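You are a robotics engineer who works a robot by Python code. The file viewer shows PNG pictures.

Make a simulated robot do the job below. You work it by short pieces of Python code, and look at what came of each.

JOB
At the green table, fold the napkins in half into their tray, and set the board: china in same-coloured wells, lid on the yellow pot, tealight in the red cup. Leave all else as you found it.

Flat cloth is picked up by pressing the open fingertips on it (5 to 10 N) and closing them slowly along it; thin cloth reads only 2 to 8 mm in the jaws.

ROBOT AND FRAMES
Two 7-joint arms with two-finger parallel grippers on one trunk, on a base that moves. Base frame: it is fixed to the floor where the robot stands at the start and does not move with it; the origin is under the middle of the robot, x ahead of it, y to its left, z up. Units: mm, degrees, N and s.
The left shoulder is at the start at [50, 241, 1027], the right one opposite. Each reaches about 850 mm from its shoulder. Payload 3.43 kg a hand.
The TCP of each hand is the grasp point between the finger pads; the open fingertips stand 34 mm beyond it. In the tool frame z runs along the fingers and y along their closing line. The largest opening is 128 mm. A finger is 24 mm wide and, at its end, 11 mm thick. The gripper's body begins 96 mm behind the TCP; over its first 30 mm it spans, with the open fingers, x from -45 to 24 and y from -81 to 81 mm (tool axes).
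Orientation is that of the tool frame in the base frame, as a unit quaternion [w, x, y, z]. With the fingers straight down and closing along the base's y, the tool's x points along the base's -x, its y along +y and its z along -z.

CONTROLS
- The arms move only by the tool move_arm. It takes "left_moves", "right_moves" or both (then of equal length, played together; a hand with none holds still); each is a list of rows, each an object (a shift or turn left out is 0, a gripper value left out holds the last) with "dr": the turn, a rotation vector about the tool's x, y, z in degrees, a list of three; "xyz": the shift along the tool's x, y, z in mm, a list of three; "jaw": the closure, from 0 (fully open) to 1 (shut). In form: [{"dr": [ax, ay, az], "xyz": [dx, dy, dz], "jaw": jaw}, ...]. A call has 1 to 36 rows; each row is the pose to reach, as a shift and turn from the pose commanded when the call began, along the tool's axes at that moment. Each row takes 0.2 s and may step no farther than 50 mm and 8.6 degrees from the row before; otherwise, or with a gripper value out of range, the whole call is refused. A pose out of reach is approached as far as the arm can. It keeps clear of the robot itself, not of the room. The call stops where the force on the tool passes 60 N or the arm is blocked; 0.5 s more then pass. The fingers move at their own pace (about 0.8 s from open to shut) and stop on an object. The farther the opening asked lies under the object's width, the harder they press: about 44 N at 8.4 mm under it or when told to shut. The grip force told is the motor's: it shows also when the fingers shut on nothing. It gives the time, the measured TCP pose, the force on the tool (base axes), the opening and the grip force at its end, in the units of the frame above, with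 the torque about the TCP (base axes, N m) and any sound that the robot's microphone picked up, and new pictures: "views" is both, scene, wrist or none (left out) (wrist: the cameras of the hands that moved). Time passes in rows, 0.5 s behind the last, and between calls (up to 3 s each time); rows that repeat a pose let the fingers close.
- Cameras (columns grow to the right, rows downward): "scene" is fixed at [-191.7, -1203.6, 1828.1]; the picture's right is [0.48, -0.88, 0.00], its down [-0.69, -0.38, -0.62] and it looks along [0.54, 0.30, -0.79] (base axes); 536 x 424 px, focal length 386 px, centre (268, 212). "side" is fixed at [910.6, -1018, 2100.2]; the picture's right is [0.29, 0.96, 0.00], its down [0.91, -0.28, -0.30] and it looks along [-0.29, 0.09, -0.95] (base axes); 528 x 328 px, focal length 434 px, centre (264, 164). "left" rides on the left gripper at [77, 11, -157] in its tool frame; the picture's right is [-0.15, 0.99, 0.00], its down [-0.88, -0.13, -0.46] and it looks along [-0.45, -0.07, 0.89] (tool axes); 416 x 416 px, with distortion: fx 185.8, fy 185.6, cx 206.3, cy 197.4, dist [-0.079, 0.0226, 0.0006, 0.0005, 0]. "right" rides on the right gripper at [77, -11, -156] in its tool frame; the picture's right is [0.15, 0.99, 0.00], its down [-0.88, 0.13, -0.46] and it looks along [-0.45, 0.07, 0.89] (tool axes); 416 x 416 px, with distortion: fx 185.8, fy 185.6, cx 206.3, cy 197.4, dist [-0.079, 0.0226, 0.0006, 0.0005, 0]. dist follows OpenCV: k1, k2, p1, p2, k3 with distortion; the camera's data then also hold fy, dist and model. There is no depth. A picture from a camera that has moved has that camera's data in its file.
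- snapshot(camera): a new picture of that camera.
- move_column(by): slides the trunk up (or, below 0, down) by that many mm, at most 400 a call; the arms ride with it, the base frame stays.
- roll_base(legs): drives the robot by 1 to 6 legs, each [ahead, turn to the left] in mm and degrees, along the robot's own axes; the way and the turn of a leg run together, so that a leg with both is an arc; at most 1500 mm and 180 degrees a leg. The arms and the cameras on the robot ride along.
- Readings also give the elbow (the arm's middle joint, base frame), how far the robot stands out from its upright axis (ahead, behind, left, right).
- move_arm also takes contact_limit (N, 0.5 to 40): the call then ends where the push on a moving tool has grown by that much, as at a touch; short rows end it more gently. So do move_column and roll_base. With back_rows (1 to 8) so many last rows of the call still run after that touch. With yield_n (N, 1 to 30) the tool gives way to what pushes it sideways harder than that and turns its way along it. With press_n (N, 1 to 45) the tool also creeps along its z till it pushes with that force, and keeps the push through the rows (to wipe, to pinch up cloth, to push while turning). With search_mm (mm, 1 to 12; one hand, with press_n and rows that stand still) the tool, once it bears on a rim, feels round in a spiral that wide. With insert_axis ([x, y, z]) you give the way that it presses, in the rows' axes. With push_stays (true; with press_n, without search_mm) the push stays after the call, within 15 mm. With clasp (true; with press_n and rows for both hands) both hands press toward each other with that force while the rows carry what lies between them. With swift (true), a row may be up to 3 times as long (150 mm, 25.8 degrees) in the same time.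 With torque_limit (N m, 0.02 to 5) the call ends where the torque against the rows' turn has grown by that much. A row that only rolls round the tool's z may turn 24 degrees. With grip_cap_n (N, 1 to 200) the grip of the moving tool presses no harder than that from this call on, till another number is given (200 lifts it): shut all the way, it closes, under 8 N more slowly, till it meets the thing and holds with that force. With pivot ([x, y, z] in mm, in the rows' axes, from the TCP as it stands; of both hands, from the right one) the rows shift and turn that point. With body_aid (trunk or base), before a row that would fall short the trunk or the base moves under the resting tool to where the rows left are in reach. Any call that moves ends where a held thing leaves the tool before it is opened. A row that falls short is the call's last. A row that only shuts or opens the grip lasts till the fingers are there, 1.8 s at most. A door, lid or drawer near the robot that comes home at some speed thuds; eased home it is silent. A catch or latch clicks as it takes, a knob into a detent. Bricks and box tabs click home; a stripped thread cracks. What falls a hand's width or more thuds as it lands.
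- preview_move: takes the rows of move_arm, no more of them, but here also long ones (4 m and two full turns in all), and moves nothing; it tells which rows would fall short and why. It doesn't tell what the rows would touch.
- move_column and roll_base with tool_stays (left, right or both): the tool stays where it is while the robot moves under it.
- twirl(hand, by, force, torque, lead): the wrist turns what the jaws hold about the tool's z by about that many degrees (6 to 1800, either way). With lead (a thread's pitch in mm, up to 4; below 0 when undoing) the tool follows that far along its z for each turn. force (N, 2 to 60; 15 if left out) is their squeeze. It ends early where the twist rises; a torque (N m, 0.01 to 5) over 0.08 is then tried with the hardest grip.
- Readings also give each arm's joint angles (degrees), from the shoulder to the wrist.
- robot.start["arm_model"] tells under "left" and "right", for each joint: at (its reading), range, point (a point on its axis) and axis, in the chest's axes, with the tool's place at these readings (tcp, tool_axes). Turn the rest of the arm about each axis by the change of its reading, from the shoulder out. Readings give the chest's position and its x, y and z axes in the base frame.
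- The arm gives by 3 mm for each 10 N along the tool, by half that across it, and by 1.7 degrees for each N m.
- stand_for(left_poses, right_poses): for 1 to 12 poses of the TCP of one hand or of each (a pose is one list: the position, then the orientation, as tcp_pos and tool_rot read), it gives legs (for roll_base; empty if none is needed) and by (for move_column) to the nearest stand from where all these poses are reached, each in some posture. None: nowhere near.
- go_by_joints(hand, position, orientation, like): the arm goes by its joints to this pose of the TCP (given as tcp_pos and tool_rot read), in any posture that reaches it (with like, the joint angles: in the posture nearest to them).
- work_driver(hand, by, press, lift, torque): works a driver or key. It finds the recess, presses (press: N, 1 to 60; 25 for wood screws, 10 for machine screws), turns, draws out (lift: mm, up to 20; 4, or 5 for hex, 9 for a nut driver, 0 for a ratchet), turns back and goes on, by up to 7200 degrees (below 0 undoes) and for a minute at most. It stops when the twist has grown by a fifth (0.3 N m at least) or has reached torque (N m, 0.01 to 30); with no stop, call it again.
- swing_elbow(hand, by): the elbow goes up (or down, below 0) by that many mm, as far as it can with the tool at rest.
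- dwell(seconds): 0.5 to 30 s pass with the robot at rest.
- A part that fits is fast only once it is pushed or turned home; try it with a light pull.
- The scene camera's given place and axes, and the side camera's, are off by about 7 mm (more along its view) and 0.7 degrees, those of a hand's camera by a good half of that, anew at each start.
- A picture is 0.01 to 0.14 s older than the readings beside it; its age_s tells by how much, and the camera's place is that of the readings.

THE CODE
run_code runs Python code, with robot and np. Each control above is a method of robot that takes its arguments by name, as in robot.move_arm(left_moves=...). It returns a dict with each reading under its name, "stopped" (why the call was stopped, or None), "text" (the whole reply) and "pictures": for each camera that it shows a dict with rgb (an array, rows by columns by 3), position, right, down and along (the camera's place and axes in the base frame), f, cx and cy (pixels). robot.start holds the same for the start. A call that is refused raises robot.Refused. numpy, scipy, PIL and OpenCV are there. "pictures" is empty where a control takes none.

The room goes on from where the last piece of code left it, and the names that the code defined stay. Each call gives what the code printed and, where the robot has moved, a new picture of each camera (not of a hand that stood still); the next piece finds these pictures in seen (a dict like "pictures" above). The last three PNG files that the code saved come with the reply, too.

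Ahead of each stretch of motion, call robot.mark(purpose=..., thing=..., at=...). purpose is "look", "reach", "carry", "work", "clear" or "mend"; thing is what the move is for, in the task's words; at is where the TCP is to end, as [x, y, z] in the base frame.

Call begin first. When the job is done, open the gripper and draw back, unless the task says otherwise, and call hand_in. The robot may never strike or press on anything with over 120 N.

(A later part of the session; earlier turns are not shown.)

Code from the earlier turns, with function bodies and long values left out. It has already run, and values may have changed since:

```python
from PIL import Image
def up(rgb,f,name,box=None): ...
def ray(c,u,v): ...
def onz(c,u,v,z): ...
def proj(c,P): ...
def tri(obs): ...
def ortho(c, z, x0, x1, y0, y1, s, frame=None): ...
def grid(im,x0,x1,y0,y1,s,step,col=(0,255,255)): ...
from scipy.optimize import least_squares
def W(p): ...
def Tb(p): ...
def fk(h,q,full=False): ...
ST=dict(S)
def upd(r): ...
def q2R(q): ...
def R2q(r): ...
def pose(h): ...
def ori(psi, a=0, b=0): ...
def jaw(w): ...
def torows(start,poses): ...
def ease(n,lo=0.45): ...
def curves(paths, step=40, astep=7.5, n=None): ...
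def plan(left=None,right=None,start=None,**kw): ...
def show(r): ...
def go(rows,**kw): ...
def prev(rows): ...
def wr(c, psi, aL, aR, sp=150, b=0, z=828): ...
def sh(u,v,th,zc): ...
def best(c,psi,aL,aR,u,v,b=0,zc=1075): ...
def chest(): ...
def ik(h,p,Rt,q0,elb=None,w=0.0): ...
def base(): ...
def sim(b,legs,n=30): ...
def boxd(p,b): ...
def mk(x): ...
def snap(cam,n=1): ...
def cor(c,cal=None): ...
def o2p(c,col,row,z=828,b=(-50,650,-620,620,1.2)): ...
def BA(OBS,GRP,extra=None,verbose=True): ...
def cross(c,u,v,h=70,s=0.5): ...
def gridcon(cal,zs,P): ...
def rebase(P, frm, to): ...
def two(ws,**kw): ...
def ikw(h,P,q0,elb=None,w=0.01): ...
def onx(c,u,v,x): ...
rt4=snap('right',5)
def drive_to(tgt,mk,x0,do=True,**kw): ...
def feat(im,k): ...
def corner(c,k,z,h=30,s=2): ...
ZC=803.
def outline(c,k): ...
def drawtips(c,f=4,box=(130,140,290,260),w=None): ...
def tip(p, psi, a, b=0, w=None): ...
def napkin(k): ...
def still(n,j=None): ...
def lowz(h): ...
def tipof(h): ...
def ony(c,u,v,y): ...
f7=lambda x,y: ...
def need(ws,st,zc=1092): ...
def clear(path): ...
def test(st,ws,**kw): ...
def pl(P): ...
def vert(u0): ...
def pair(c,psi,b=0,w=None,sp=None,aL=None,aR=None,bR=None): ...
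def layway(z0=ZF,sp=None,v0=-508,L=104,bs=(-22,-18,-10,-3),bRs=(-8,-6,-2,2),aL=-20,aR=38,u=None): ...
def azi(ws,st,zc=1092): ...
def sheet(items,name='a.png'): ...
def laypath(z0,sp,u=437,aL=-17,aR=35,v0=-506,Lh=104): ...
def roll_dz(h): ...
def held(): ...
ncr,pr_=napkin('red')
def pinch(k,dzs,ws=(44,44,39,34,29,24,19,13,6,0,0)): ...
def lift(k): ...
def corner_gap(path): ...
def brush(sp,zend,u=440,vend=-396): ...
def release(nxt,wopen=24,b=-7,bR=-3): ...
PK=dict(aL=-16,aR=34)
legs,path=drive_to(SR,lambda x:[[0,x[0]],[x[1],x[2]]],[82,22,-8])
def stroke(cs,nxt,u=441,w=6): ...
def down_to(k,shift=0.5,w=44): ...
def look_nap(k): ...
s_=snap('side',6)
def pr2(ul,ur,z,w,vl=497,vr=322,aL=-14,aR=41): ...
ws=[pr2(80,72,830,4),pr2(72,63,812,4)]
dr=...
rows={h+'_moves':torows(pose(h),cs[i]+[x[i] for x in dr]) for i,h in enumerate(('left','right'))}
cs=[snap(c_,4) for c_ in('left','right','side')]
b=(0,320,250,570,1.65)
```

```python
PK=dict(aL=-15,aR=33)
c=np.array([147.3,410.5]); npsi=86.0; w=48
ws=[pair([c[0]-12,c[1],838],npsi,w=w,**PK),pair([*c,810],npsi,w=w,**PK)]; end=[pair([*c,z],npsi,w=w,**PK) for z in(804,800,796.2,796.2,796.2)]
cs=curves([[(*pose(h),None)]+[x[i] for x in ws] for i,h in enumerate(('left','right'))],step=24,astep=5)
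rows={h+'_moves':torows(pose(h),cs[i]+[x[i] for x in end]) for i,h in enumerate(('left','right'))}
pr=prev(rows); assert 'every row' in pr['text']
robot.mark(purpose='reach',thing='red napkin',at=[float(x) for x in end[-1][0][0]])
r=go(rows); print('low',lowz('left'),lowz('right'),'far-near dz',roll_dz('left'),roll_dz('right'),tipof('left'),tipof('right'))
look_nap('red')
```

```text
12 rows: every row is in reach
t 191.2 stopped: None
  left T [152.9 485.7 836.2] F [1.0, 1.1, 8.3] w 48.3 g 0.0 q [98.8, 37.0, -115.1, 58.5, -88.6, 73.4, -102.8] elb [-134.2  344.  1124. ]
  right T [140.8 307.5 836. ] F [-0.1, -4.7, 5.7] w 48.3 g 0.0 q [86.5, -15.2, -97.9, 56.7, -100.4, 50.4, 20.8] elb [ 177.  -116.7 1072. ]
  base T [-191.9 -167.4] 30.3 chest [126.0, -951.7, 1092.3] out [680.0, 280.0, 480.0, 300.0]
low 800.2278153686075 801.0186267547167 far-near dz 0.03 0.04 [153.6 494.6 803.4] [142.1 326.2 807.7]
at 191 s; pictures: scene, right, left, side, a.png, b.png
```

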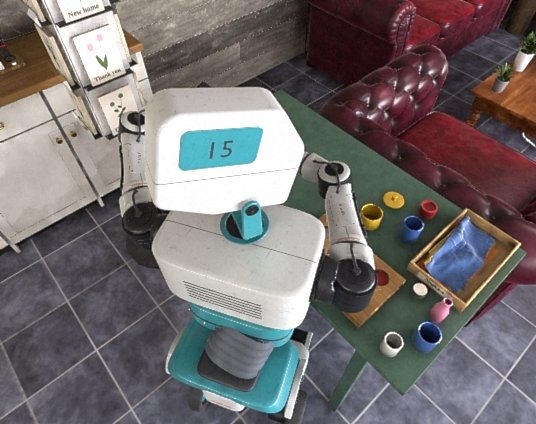

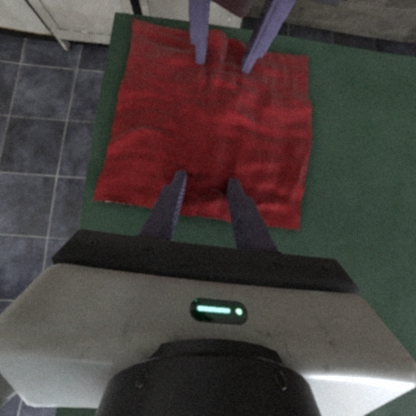

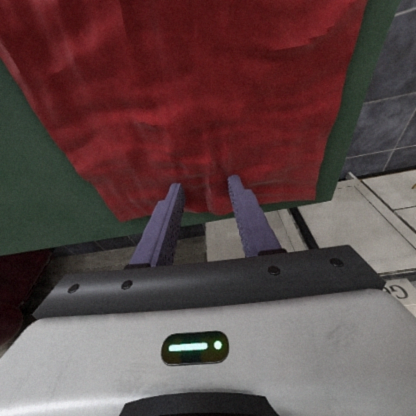

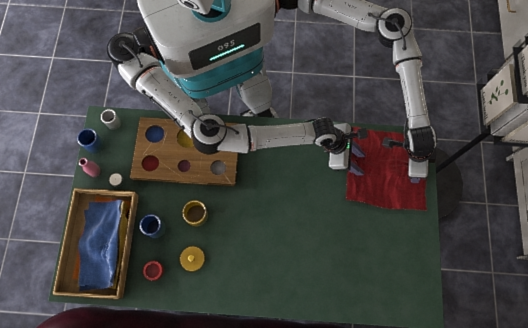

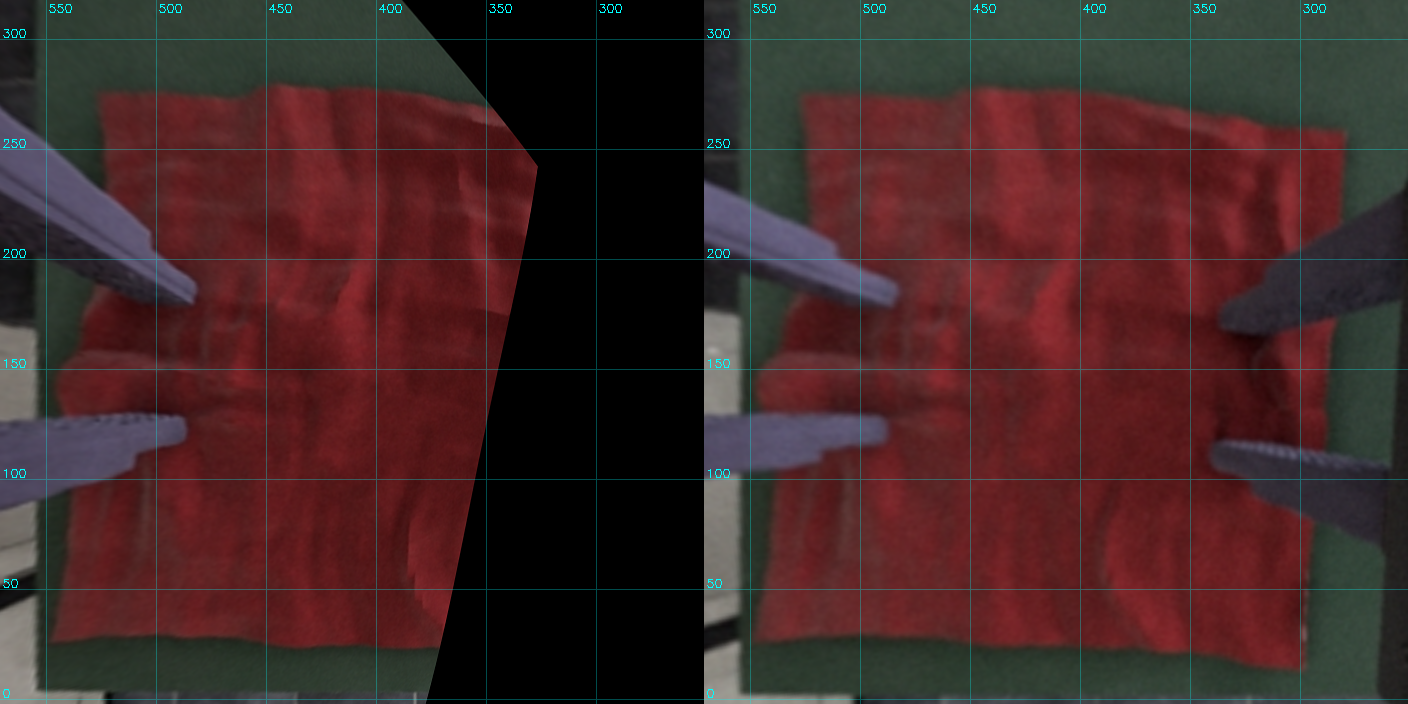

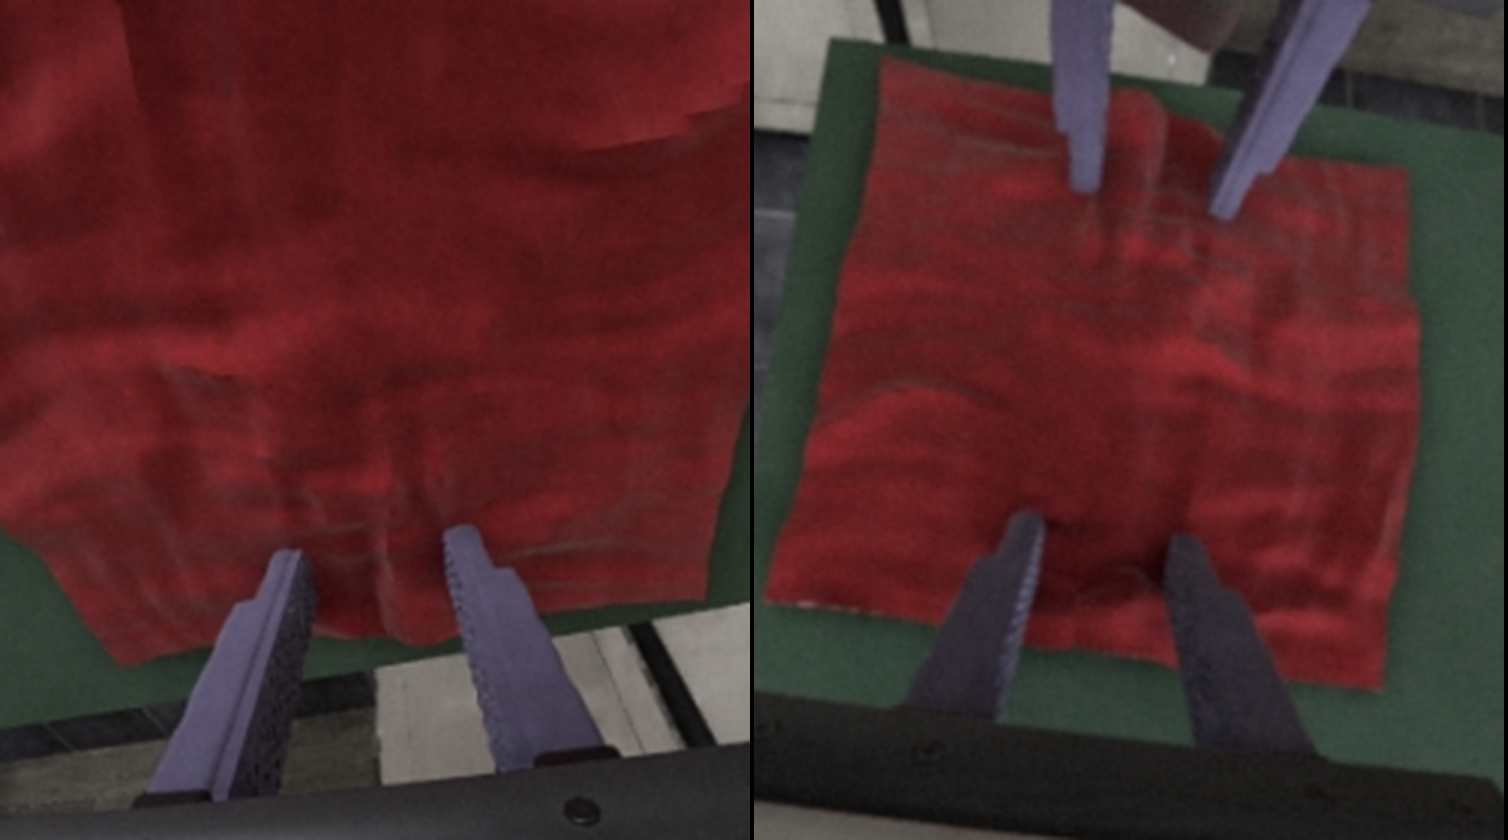

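```python
pinch('red',(0.6,0.7),ws=(43,38,33,28,23,18,13,6,0,0))
```

```text
t 196.0 stopped: None
  left T [153.2 485.1 836.4] F [0.4, 0.0, 7.8] w 2.2 g 37.9 q [98.9, 37.1, -115.1, 59.0, -88.9, 73.2, -102.1] elb [-135.2  343.6 1124. ]
  right T [138.7 308.4 836.1] F [-2.6, -1.9, 5.5] w 1.9 g 44.3 q [86.5, -15.3, -98.0, 56.8, -100.6, 50.1, 21.3] elb [ 175.7 -116.1 1071. ]
  base T [-191.9 -167.5] 30.3 chest [125.7, -951.7, 1092.2] out [680.0, 280.0, 480.0, 300.0]
low 800.4113021306902 801.1793449217929 far-near dz 0.14 -0.09 [154.  494.2 803.7] [140.  327.3 807.9]
at 196 s; pictures: scene, right, left, side, a.png, b.png
```

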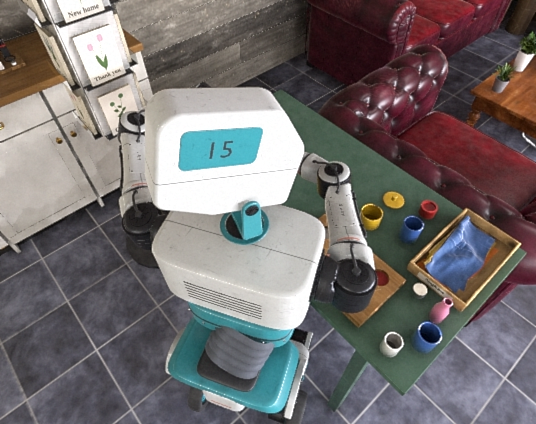

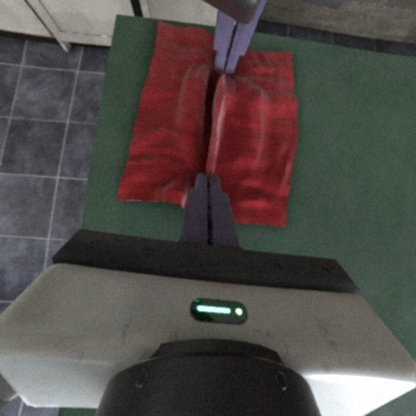

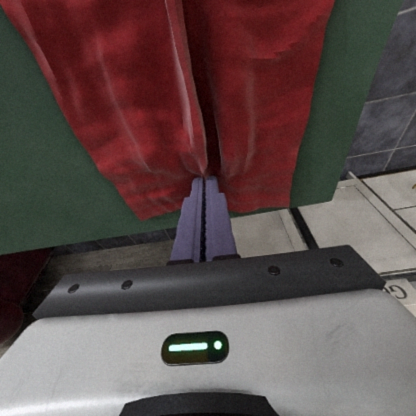

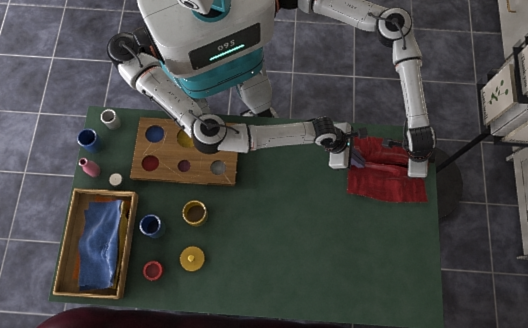

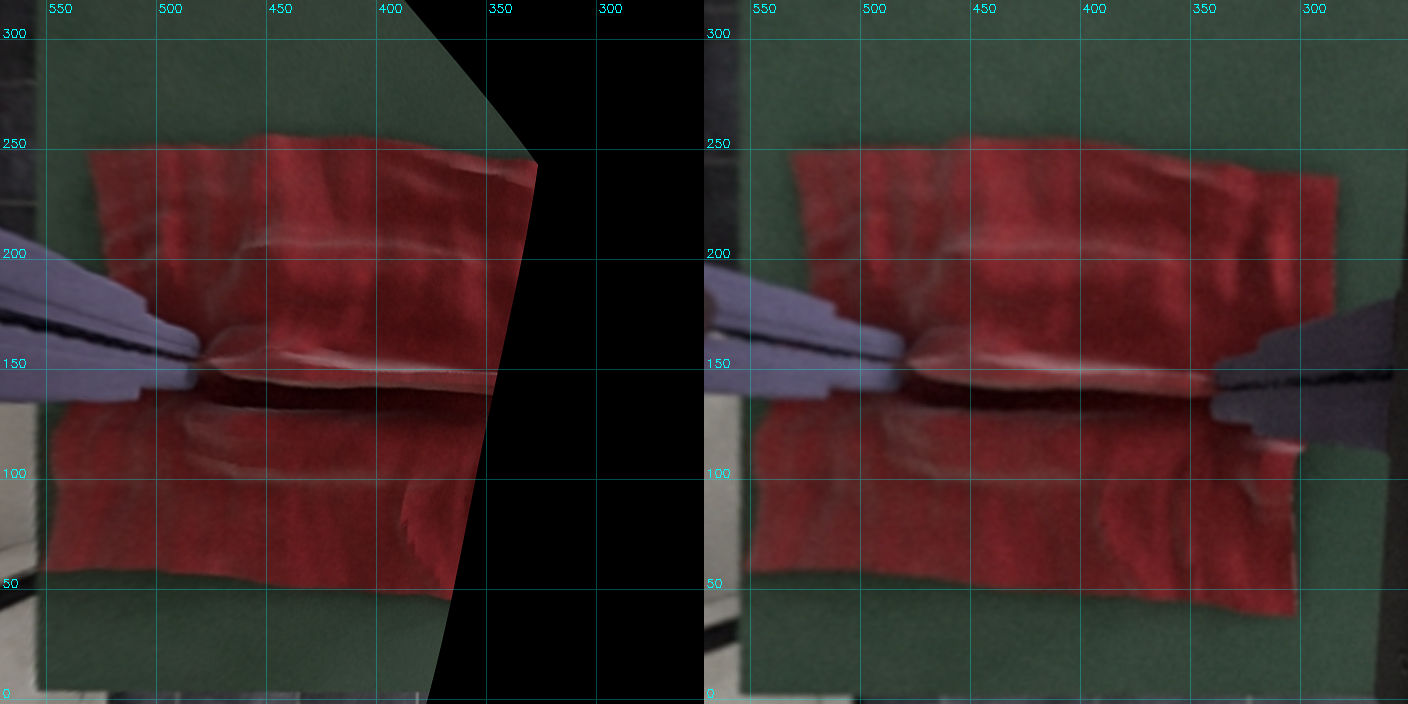

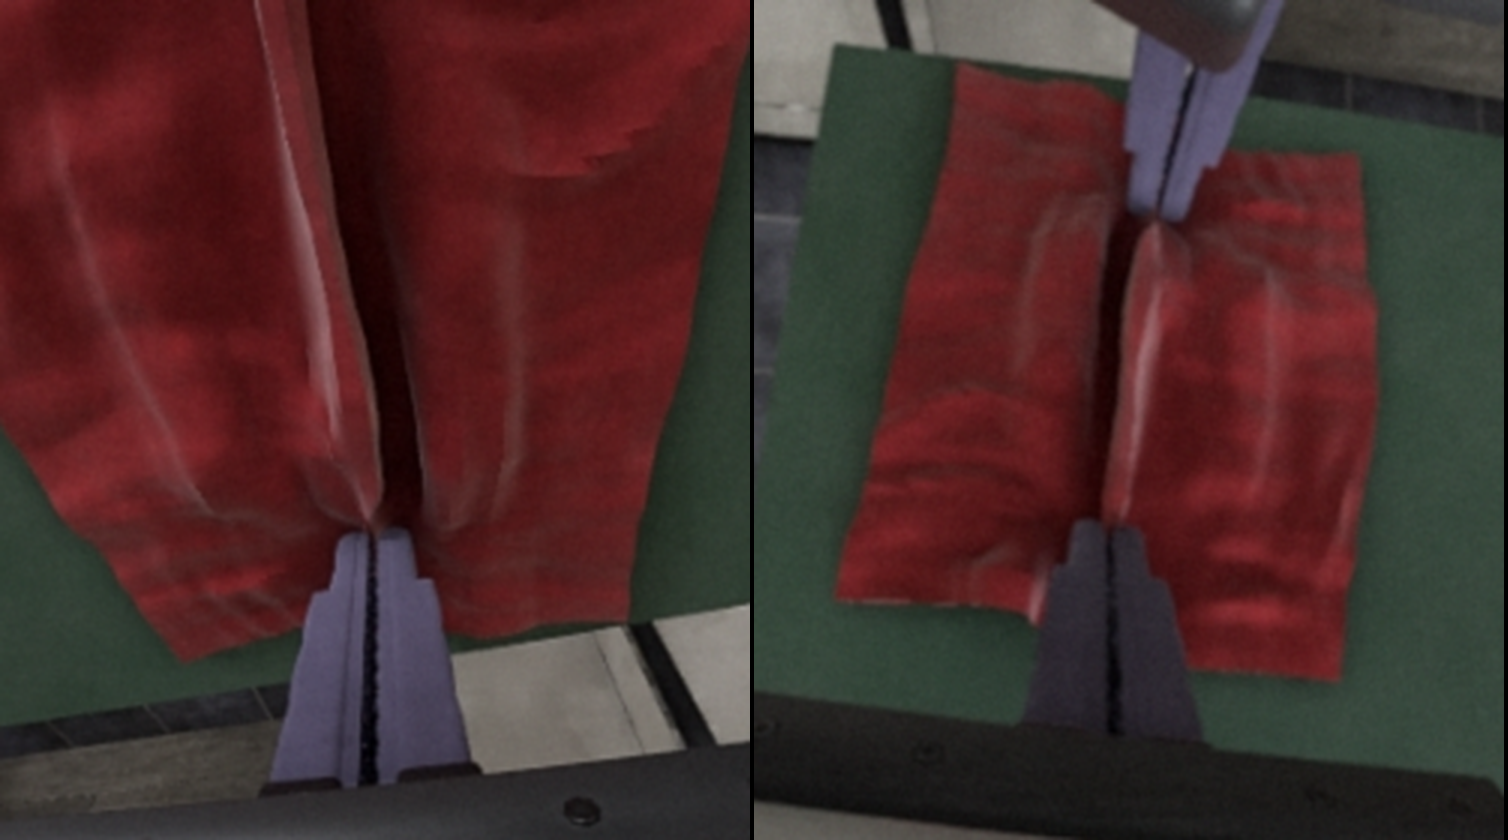

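```python
TL=dict(PK)
def revlay(sp,u=440,db=0):
    cs=[[-396,985,14,20],[-401,950,14,20],[-417,930,12,18],[-450,893,9,13],[-480,856,5,8],[-501,825,2,4]]
    return [pair([u,v,z],0,b=b+db,bR=br,sp=sp,**TL) for v,z,b,br in cs]
L=revlay(167.5); res=[]
for v in range(-360,-220,20):
    for th in range(-50,-28,2):
        u=-(106*np.cos(np.radians(th))+177*abs(np.sin(np.radians(th))))-7
        n=need(L,(u,v,th)); a=azi(L,(u,v,th)).max(); res.append((max((n[0]-600)/4,(n[1]-600)/4,(a-19)/1.6),round(u),v,th,n.tolist(),a))
for x in sorted(res)[:12]: print(x, clear(np.array([x[1:4]]))['knee'])
```

```text
(np.float64(-5.0), -191, -360, -32, [577.0, 512.0], np.float64(11.0)) 7
(np.float64(-4.5), -194, -340, -34, [582.0, 518.0], np.float64(11.0)) 20
(np.float64(-4.25), -187, -360, -30, [583.0, 501.0], np.float64(8.0)) 14
(np.float64(-3.125), -197, -340, -36, [576.0, 527.0], np.float64(14.0)) 15
(np.float64(-3.125), -194, -360, -34, [571.0, 522.0], np.float64(14.0)) 5
(np.float64(-3.0), -197, -320, -36, [588.0, 524.0], np.float64(12.0)) 33
(np.float64(-3.0), -191, -340, -32, [588.0, 507.0], np.float64(8.0)) 27
(np.float64(-2.5), -200, -320, -38, [582.0, 534.0], np.float64(15.0)) 29
(np.float64(-1.875), -202, -300, -40, [588.0, 541.0], np.float64(16.0)) 42
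(np.float64(-1.5), -200, -300, -38, [594.0, 532.0], np.float64(13.0)) 47
(np.float64(-1.5), -194, -320, -34, [594.0, 514.0], np.float64(9.0)) 40
(np.float64(-1.5), -187, -340, -30, [594.0, 497.0], np.float64(5.0)) 34
at 196 s; pictures: none, as the robot has not moved
```

```python
STR=np.array([-204,-297,-40.])
cc,ps,SPn=held(); ov=pair([440,-400,1008],0,b=12,bR=20,sp=SPn+0.5,**TL)
print(SPn,need([ov]+revlay(SPn),STR),azi([ov]+revlay(SPn),STR),test(STR,[ov]+revlay(SPn),step=20,astep=5))
ws=[pair([cc[0],cc[1],815],ps,sp=SPn,**PK),pair([cc[0],cc[1],870],ps,sp=SPn,**PK),pair([cc[0],cc[1]-4,925],ps,sp=SPn+0.5,**PK),[rebase(p,STR,base()) for p in ov]]
rows=two(ws,step=22,astep=5); pr=prev(rows); assert 'every row' in pr['text']
robot.mark(purpose='work',thing='red napkin',at=[float(x) for x in ws[-1][0][0]])
r=go(rows); print(held())
sheet([(snap('left',3),3,(80,0,330,280)),(snap('right',3),3,(90,0,340,280))],'a.png')
sheet([(snap('side',3),5,(300,100,480,270)),(snap('scene',3),5,(180,20,320,190))],'b.png')
legs,path=drive_to(STR,lambda x:[[x[0],x[1]],[x[2],0]],[-190,-70,220]); print(corner_gap(path))
```

```text
Traceback (most recent call last):
  File "code75", line 4, in <module>
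    print(SPn,need([ov]+revlay(SPn),STR),azi([ov]+revlay(SPn),STR),test(STR,[ov]+revlay(SPn),step=20,astep=5))
                                                                   ~~~~^^^^^^^^^^^^^^^^^^^^^^^^^^^^^^^^^^^^^^
  File "code30", line 3, in test
    rows=two([[rebase(p,st,base()) for p in w] for w in ws],**kw); t=robot.preview_move(**rows)['text']; return len(rows['left_moves']),t[:230]
                                                                     ~~~~~~~~~~~~~~~~~~^^^^^^^^
Refused: the rows must be a list of 1 to 36 entries
at 196 s; pictures: none, as the robot has not moved
```

```python
print(SPn,need([ov]+revlay(SPn),STR),azi([ov]+revlay(SPn),STR),test(STR,[ov]+revlay(SPn),step=35,astep=7))
ws=[pair([cc[0],cc[1],815],ps,sp=SPn,**PK),pair([cc[0],cc[1],870],ps,sp=SPn,**PK),pair([cc[0],cc[1]-4,925],ps,sp=SPn+0.5,**PK),[rebase(p,STR,base()) for p in ov]]
rows=two(ws,step=22,astep=5); pr=prev(rows); assert 'every row' in pr['text']
robot.mark(purpose='work',thing='red napkin',at=[float(x) for x in ws[-1][0][0]])
r=go(rows); print(held())
sheet([(snap('left',3),3,(80,0,330,280)),(snap('right',3),3,(90,0,340,280))],'a.png')
sheet([(snap('side',3),5,(300,100,480,270)),(snap('scene',3),5,(180,20,320,190))],'b.png')
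legs,path=drive_to(STR,lambda x:[[x[0],x[1]],[x[2],0]],[-190,-70,220]); print(corner_gap(path))
```

```text
167.44158504420653 [591. 548.] [16. 16. 15. 13. 12. 10. 10.] (22, 'every row is in reach')
12 rows: every row is in reach
t 198.8 stopped: None
  left T [ 153.6  475.7 1038.7] F [0.1, 0.6, -0.1] w 2.2 g 38.2 q [114.7, 24.9, -113.3, 40.0, -85.0, 99.3, -132.2] elb [ -96.6  298.3 1206. ]
  right T [  97.3  307.1 1035.5] F [2.7, -4.1, -2.3] w 1.9 g 44.5 q [102.9, -14.4, -80.9, 58.5, -86.9, 64.4, 41.0] elb [ 173.2 -123.5 1161. ]
  base T [-191.9 -167.4] 30.3 chest [126.9, -950.7, 1092.3] out [680.0, 280.0, 420.0, 300.0]
(array([ 122.3,  406.7, 1007.4]), np.float64(70.6303653353428), np.float64(167.75728207021197))
[[-198.0, -70.3], [226.0, 0.0]] [-203.9 -296.9  -40. ] {'rack': 142, 'torso': 18, 'knee': 46, 'pelvis': 93, 'torso_u': -21, 'rear_u': -677}
9.0
at 200 s; pictures: scene, right, left, side, a.png, b.png
```

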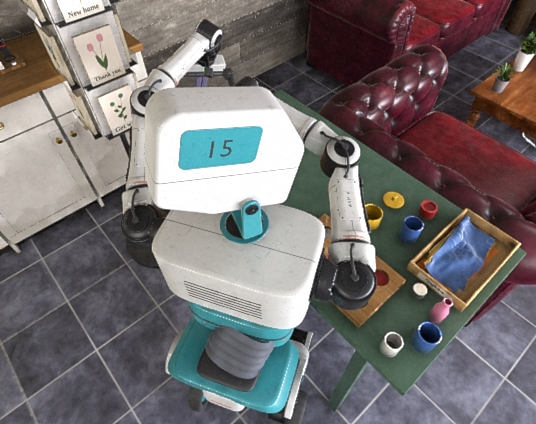

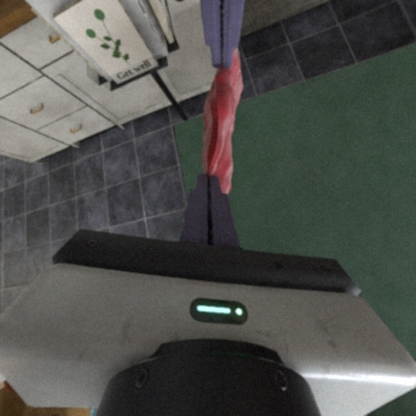

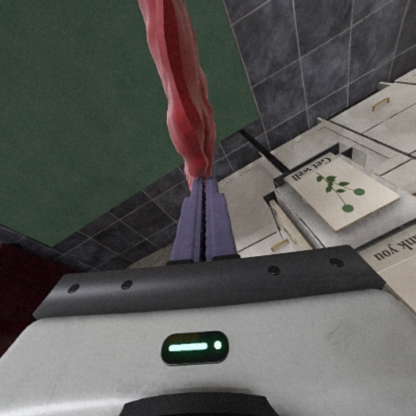

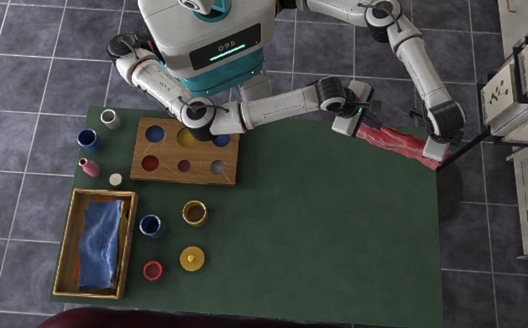

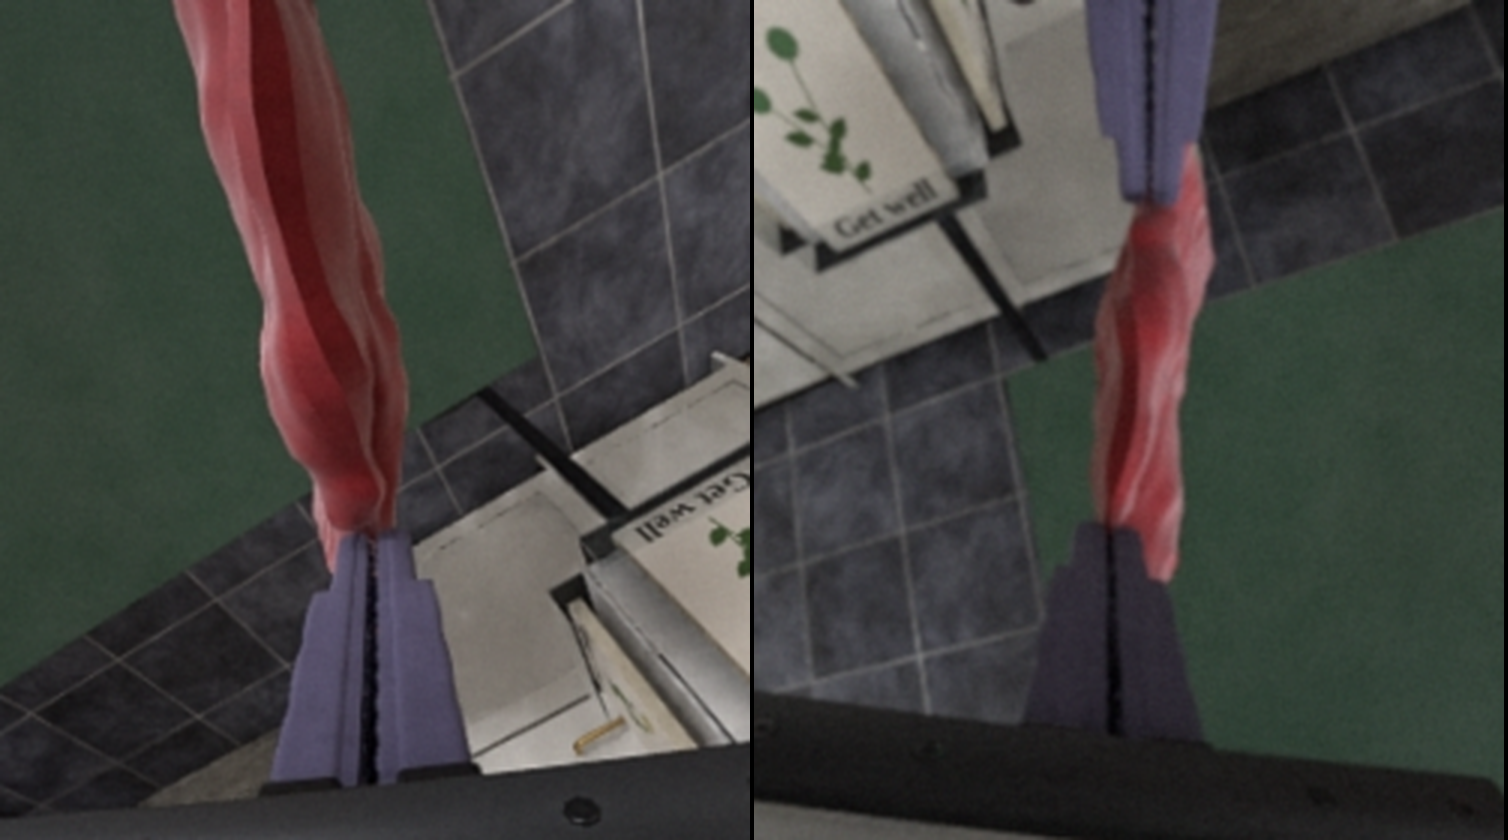

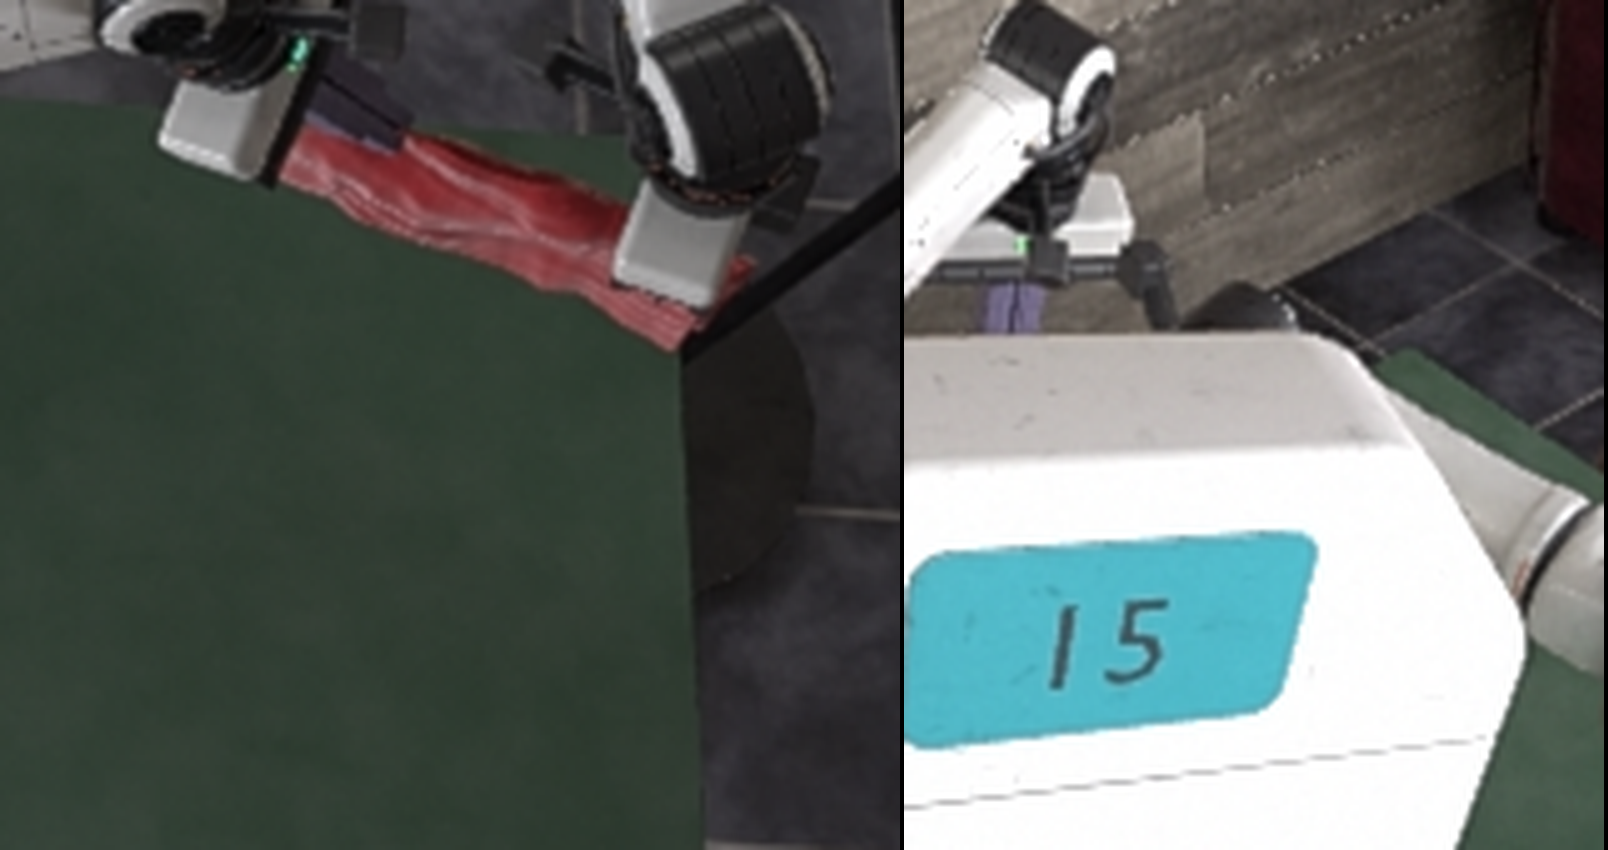

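```python
robot.mark(purpose='carry',thing='red napkin',at=[float(x) for x in ov[0][0]])
r=upd(robot.roll_base(legs=[legs[0]])); show(r); assert r['stopped'] is None
s=least_squares(lambda x:(sim(base(),[[x[0],x[1]]])[-1]-STR)*[1,0.5,4],[220,0]); legs=[[round(float(s.x[0]),1),round(float(s.x[1]),1)]]
path=sim(base(),legs); print(legs,path[-1],clear(path),corner_gap(path)); assert corner_gap(path)>3 and clear(path)['knee']>30
r=upd(robot.roll_base(legs=legs)); show(r); print(held())
L=revlay(SPn); print(need(L,base()),azi(L,base()),test(base(),L,step=16,astep=4))
sheet([(snap('left',3),3,(80,0,330,280)),(snap('right',3),3,(90,0,340,280))],'a.png')
sheet([(snap('side',3),5,(20,150,180,328)),(snap('scene',3),5,(386,150,536,330))],'b.png')
```

```text
t 203.6 stopped: None
  left T [ 344.7 -267.4 1038.4] F [0.5, 0.0, 0.6] w 2.2 g 38.0 q [114.9, 25.3, -113.3, 41.1, -85.2, 99.1, -131.3] elb [  96.   -86.4 1206. ]
  right T [ 167.9 -269.4 1035.8] F [-1.9, -2.4, -1.6] w 1.9 g 43.5 q [103.1, -14.7, -80.9, 57.8, -86.6, 64.8, 41.1] elb [-213.9 -479.5 1162. ]
  base T [-376.2 -148.7] -40.8 chest [-39.8, -869.9, 1092.3] out [680.0, 280.0, 420.0, 300.0]
[[226.6, 0.7]] [-203.7 -295.6  -40.1] {'rack': 711, 'torso': 26, 'knee': 46, 'pelvis': 93, 'torso_u': -29, 'rear_u': -676} 8.6
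t 210.2 stopped: stopped in leg 1: the robot was blocked (the scanner: something stands in the base's way); the commanded pose is now the measured one
  left T [ 489.9 -376.3 1038.5] F [0.6, -0.6, 0.1] w 2.2 g 38.1 q [114.9, 25.3, -113.3, 41.1, -85.2, 99.1, -131.3] elb [ 238.2 -199.4 1206. ]
  right T [ 313.1 -381.6 1035.9] F [-2.5, -2.7, -2.1] w 1.9 g 43.9 q [103.1, -14.7, -80.9, 57.9, -86.6, 64.8, 41.1] elb [ -65.1 -598.6 1162. ]
  base T [-229.6 -273.8] -39.7 chest [51.2, -1034.1, 1092.3] out [680.0, 280.0, 420.0, 300.0]
(array([ 414.7, -370.8, 1007.5]), np.float64(0.8414618121509961), np.float64(167.28996549588527))
[627. 566.] [18. 17. 16. 14. 13. 12.] (16, 'left hand would fall short: row 3, 4, 8, 9, 10, 11, 12, 13, 14, 15, 16 (row 3: the arm is stretched; short by 6.0 mm and 0.0 degrees; no clear posture reaches the last pose from here; it does with the base 100.0 mm ahead and 0.0 t')
at 210 s; pictures: scene, right, left, side, a.png, b.png
```

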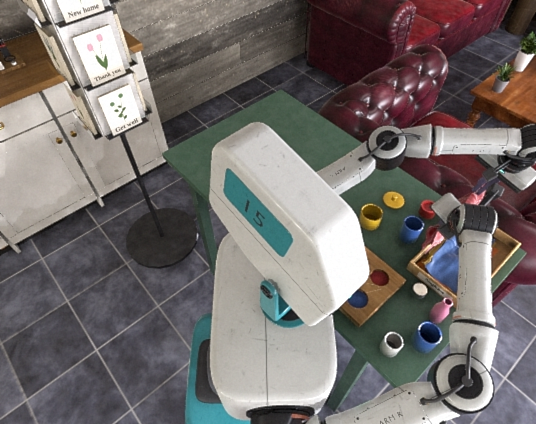

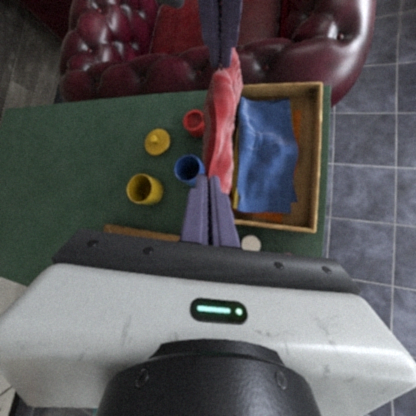

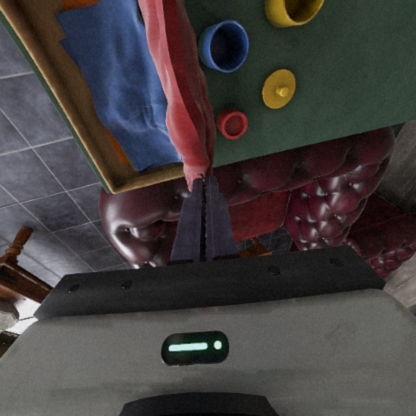

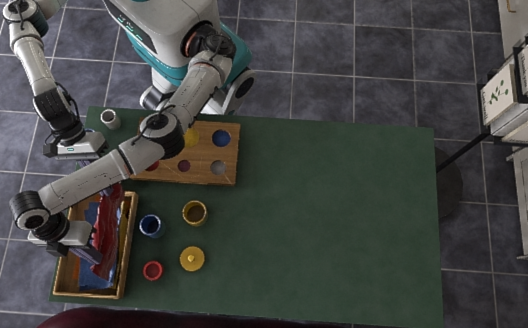

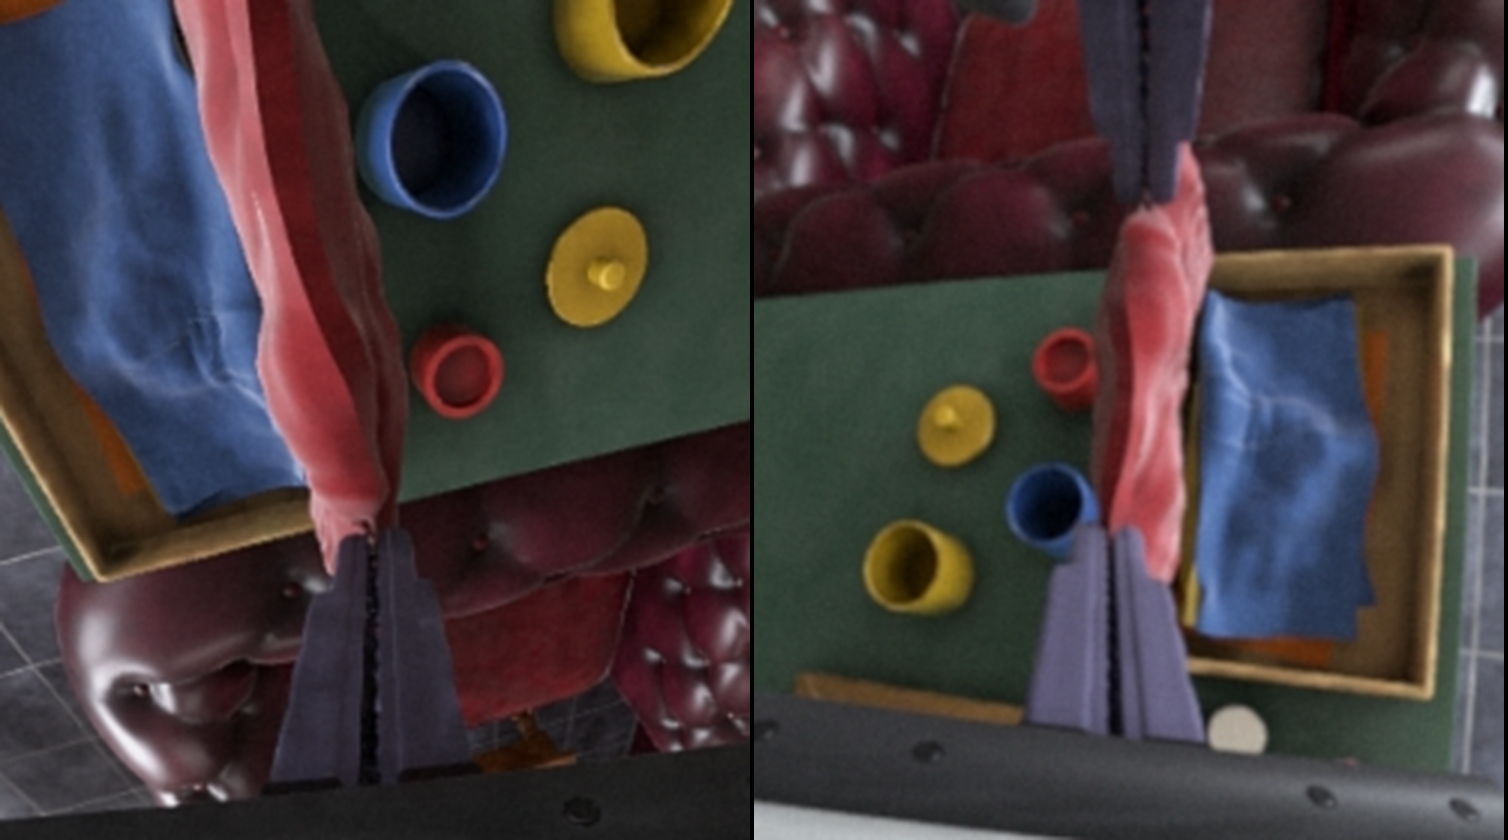

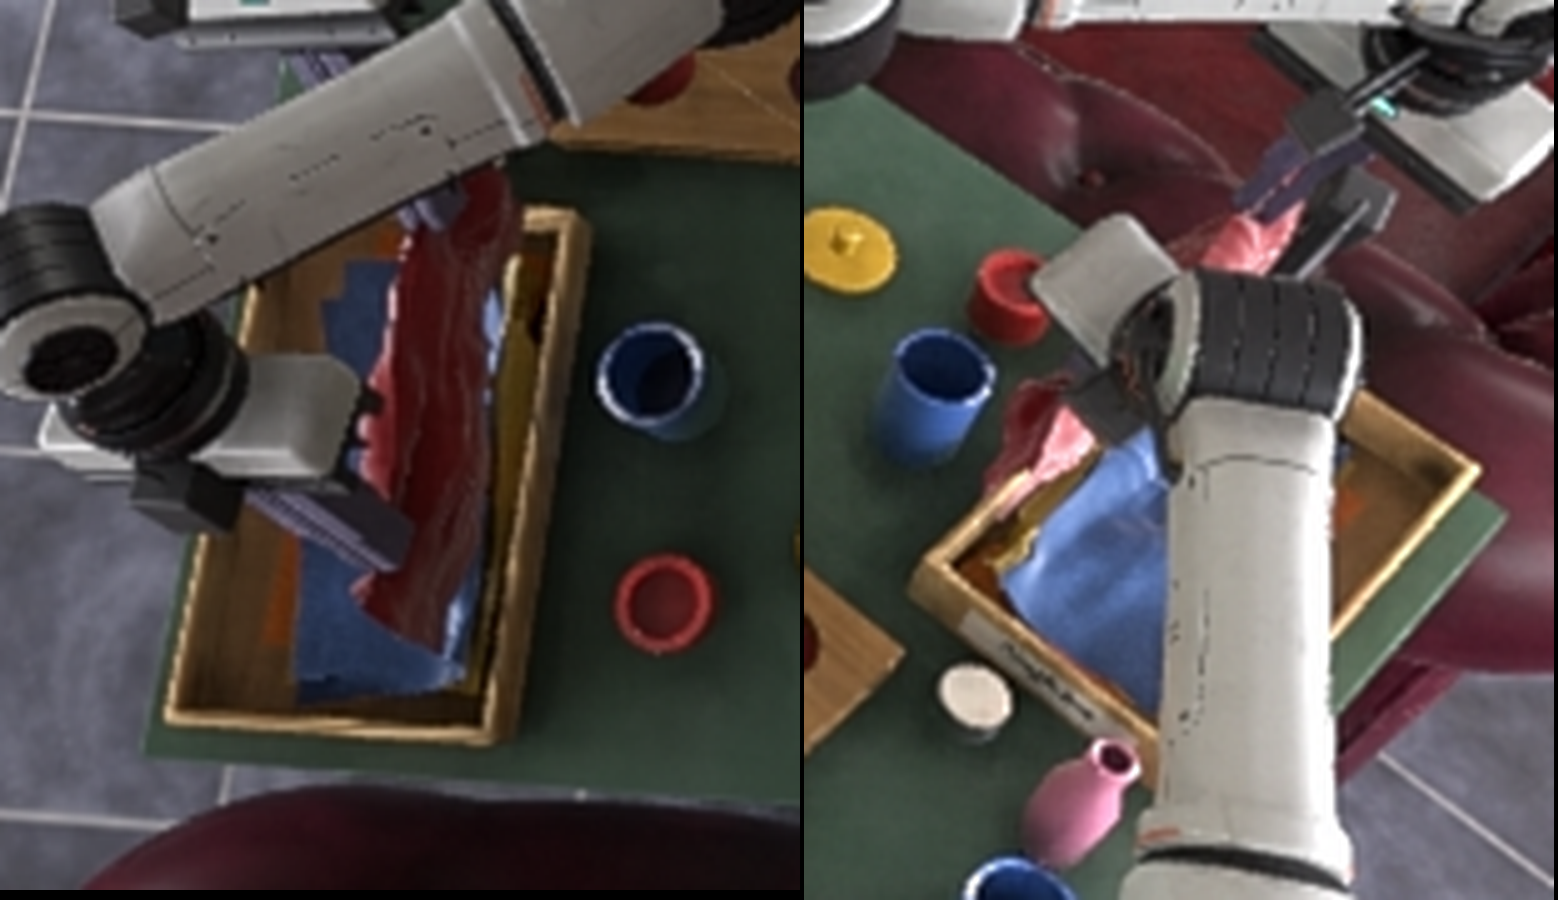

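```python
def revlay(sp,u=435):
    cs=[[-394,985,9,21],[-399,950,8,20],[-415,930,7,18],[-448,893,4,13],[-478,856,1,8],[-499,826,-1,4]]
    return [pair([u,v,z],0,b=b,bR=br,sp=sp,**TL) for v,z,b,br in cs]
for TL in(dict(aL=-19,aR=33),dict(aL=-21,aR=34)):
    L=revlay(167.3); print(TL,need(L,base()),azi(L,base()),test(base(),L,step=15,astep=4))
l_=snap('left',3); s_=snap('side',4); c_s=snap('scene',3)
for z in(890,900,910): print(Tb(onz(cor(s_),20+441/5,150+652/5,z)),Tb(onz(cor(c_s),386+(995-804)/5,150+515/5,z)))
P,e=tri([(cor(s_),20+520/5,150+190/5),(cor(c_s),386+(985-804)/5,150+490/5)]); print(Tb(P),e)
```

```text
{'aL': -19, 'aR': 33} [599. 561.] [17. 16. 15. 13. 12. 11.] (16, 'every row is in reach')
{'aL': -21, 'aR': 34} [593. 556.] [16. 15. 14. 12. 11. 11.] (16, 'every row is in reach')
[ 544.3 -372.1  890. ] [ 305.5 -372.1  890. ]
[ 544.5 -368.7  900. ] [ 298.  -373.7  900. ]
[ 544.7 -365.2  910. ] [ 290.5 -375.2  910. ]
[ 293.9 -362.9  917.5] [0.5, 0.5]
at 210 s; pictures: scene, side
```

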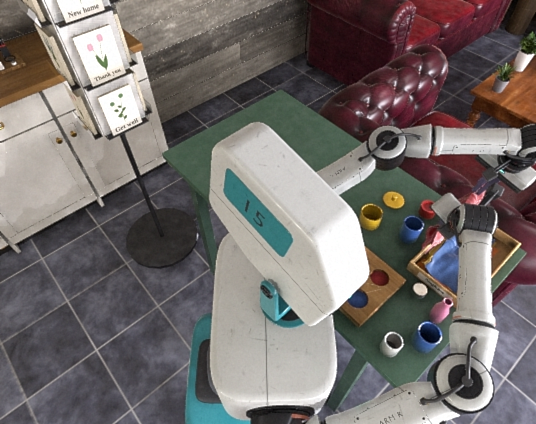

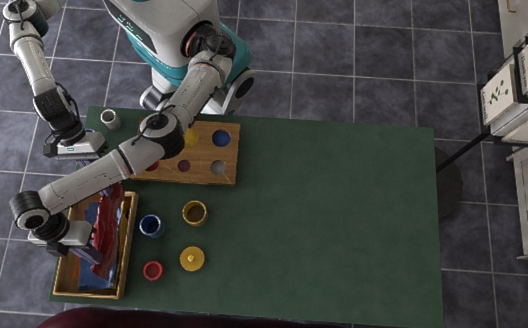

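```python
import inspect
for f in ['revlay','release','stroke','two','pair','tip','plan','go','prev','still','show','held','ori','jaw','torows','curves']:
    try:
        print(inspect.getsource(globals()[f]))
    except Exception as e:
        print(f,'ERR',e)
show()
```

```text
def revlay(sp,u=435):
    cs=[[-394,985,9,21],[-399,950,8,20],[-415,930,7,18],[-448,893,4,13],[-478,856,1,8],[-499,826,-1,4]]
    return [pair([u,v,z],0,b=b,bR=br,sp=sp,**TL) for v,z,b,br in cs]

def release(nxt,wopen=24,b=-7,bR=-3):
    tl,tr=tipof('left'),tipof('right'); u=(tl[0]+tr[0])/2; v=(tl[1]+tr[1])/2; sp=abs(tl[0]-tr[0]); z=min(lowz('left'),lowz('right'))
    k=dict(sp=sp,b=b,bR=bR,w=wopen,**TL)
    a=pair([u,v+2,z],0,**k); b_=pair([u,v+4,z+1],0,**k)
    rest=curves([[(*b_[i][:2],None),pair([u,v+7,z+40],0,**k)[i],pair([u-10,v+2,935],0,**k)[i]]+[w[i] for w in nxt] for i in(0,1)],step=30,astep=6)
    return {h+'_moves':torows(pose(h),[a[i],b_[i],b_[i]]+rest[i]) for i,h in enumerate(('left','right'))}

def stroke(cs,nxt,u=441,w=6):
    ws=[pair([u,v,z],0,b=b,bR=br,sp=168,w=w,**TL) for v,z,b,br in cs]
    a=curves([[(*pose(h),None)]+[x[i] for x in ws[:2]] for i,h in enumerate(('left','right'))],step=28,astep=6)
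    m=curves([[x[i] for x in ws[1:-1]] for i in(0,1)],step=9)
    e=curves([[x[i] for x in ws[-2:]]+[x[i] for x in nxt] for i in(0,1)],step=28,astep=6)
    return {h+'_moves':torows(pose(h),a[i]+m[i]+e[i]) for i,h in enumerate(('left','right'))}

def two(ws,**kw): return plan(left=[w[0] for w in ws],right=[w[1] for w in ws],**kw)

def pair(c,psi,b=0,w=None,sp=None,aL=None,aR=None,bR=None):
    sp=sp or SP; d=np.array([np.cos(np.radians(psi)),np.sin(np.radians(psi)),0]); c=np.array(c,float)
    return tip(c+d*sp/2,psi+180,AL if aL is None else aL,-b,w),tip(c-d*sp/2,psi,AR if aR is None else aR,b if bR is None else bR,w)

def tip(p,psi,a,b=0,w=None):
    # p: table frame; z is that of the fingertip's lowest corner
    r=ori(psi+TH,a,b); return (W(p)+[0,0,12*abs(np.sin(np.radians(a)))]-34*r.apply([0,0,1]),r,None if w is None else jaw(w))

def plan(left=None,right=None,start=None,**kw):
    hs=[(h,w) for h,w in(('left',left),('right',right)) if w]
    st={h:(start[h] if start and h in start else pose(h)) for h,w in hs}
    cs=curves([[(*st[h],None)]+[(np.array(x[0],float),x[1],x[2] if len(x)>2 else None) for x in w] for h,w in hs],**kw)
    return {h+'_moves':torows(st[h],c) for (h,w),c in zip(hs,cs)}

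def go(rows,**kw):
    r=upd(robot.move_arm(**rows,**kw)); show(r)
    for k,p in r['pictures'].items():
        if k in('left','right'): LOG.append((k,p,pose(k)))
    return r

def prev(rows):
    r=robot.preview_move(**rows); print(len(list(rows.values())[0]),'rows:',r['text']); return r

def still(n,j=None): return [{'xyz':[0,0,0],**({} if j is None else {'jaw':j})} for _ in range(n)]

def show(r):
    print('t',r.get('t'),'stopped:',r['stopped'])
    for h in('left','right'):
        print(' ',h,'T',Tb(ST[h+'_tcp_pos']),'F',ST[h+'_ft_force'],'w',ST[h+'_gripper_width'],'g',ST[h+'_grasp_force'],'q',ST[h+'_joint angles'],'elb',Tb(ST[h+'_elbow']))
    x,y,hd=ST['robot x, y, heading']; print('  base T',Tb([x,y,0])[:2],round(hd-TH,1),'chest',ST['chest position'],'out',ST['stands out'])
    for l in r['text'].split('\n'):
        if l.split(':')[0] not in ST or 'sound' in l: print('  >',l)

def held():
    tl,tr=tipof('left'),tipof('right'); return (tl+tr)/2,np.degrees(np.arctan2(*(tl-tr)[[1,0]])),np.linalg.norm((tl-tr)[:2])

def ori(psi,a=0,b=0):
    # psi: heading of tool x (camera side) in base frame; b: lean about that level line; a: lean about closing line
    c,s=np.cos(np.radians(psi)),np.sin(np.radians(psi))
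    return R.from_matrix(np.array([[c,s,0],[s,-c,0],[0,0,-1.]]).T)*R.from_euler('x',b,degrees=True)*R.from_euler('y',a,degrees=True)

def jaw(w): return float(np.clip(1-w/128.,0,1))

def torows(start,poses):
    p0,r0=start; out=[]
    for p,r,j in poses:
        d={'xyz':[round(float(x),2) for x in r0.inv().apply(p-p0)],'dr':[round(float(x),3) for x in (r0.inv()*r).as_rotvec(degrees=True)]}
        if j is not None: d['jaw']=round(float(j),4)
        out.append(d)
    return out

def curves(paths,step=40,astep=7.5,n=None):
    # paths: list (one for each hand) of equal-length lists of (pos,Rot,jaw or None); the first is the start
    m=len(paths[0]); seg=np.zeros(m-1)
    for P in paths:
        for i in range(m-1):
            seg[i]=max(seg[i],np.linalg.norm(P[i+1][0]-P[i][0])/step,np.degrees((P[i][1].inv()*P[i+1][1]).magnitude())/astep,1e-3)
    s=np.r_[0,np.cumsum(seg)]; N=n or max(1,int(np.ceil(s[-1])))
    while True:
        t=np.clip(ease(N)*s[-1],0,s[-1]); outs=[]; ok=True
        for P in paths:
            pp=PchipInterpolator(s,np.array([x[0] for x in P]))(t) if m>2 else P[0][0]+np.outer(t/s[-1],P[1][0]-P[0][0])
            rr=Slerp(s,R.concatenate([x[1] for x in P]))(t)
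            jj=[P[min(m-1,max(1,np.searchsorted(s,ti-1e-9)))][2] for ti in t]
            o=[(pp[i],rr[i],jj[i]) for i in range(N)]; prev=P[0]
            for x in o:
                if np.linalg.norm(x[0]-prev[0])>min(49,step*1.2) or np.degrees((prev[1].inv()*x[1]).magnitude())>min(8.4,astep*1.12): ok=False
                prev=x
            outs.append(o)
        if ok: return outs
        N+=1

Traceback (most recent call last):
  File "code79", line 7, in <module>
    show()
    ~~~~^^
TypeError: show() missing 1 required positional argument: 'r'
at 210 s; pictures: none, as the robot has not moved
```

```python
TL=dict(aL=-21,aR=34); L=revlay(167.3)
rows=two(L,step=15,astep=4); prev(rows)
print(held(), ST['left_gripper_width'],ST['right_gripper_width'])
```

```text
16 rows: every row is in reach
(array([ 414.7, -370.8, 1007.5]), np.float64(0.8414618121509961), np.float64(167.28996549588527)) 2.2 1.9
at 210 s; pictures: scene, side
```

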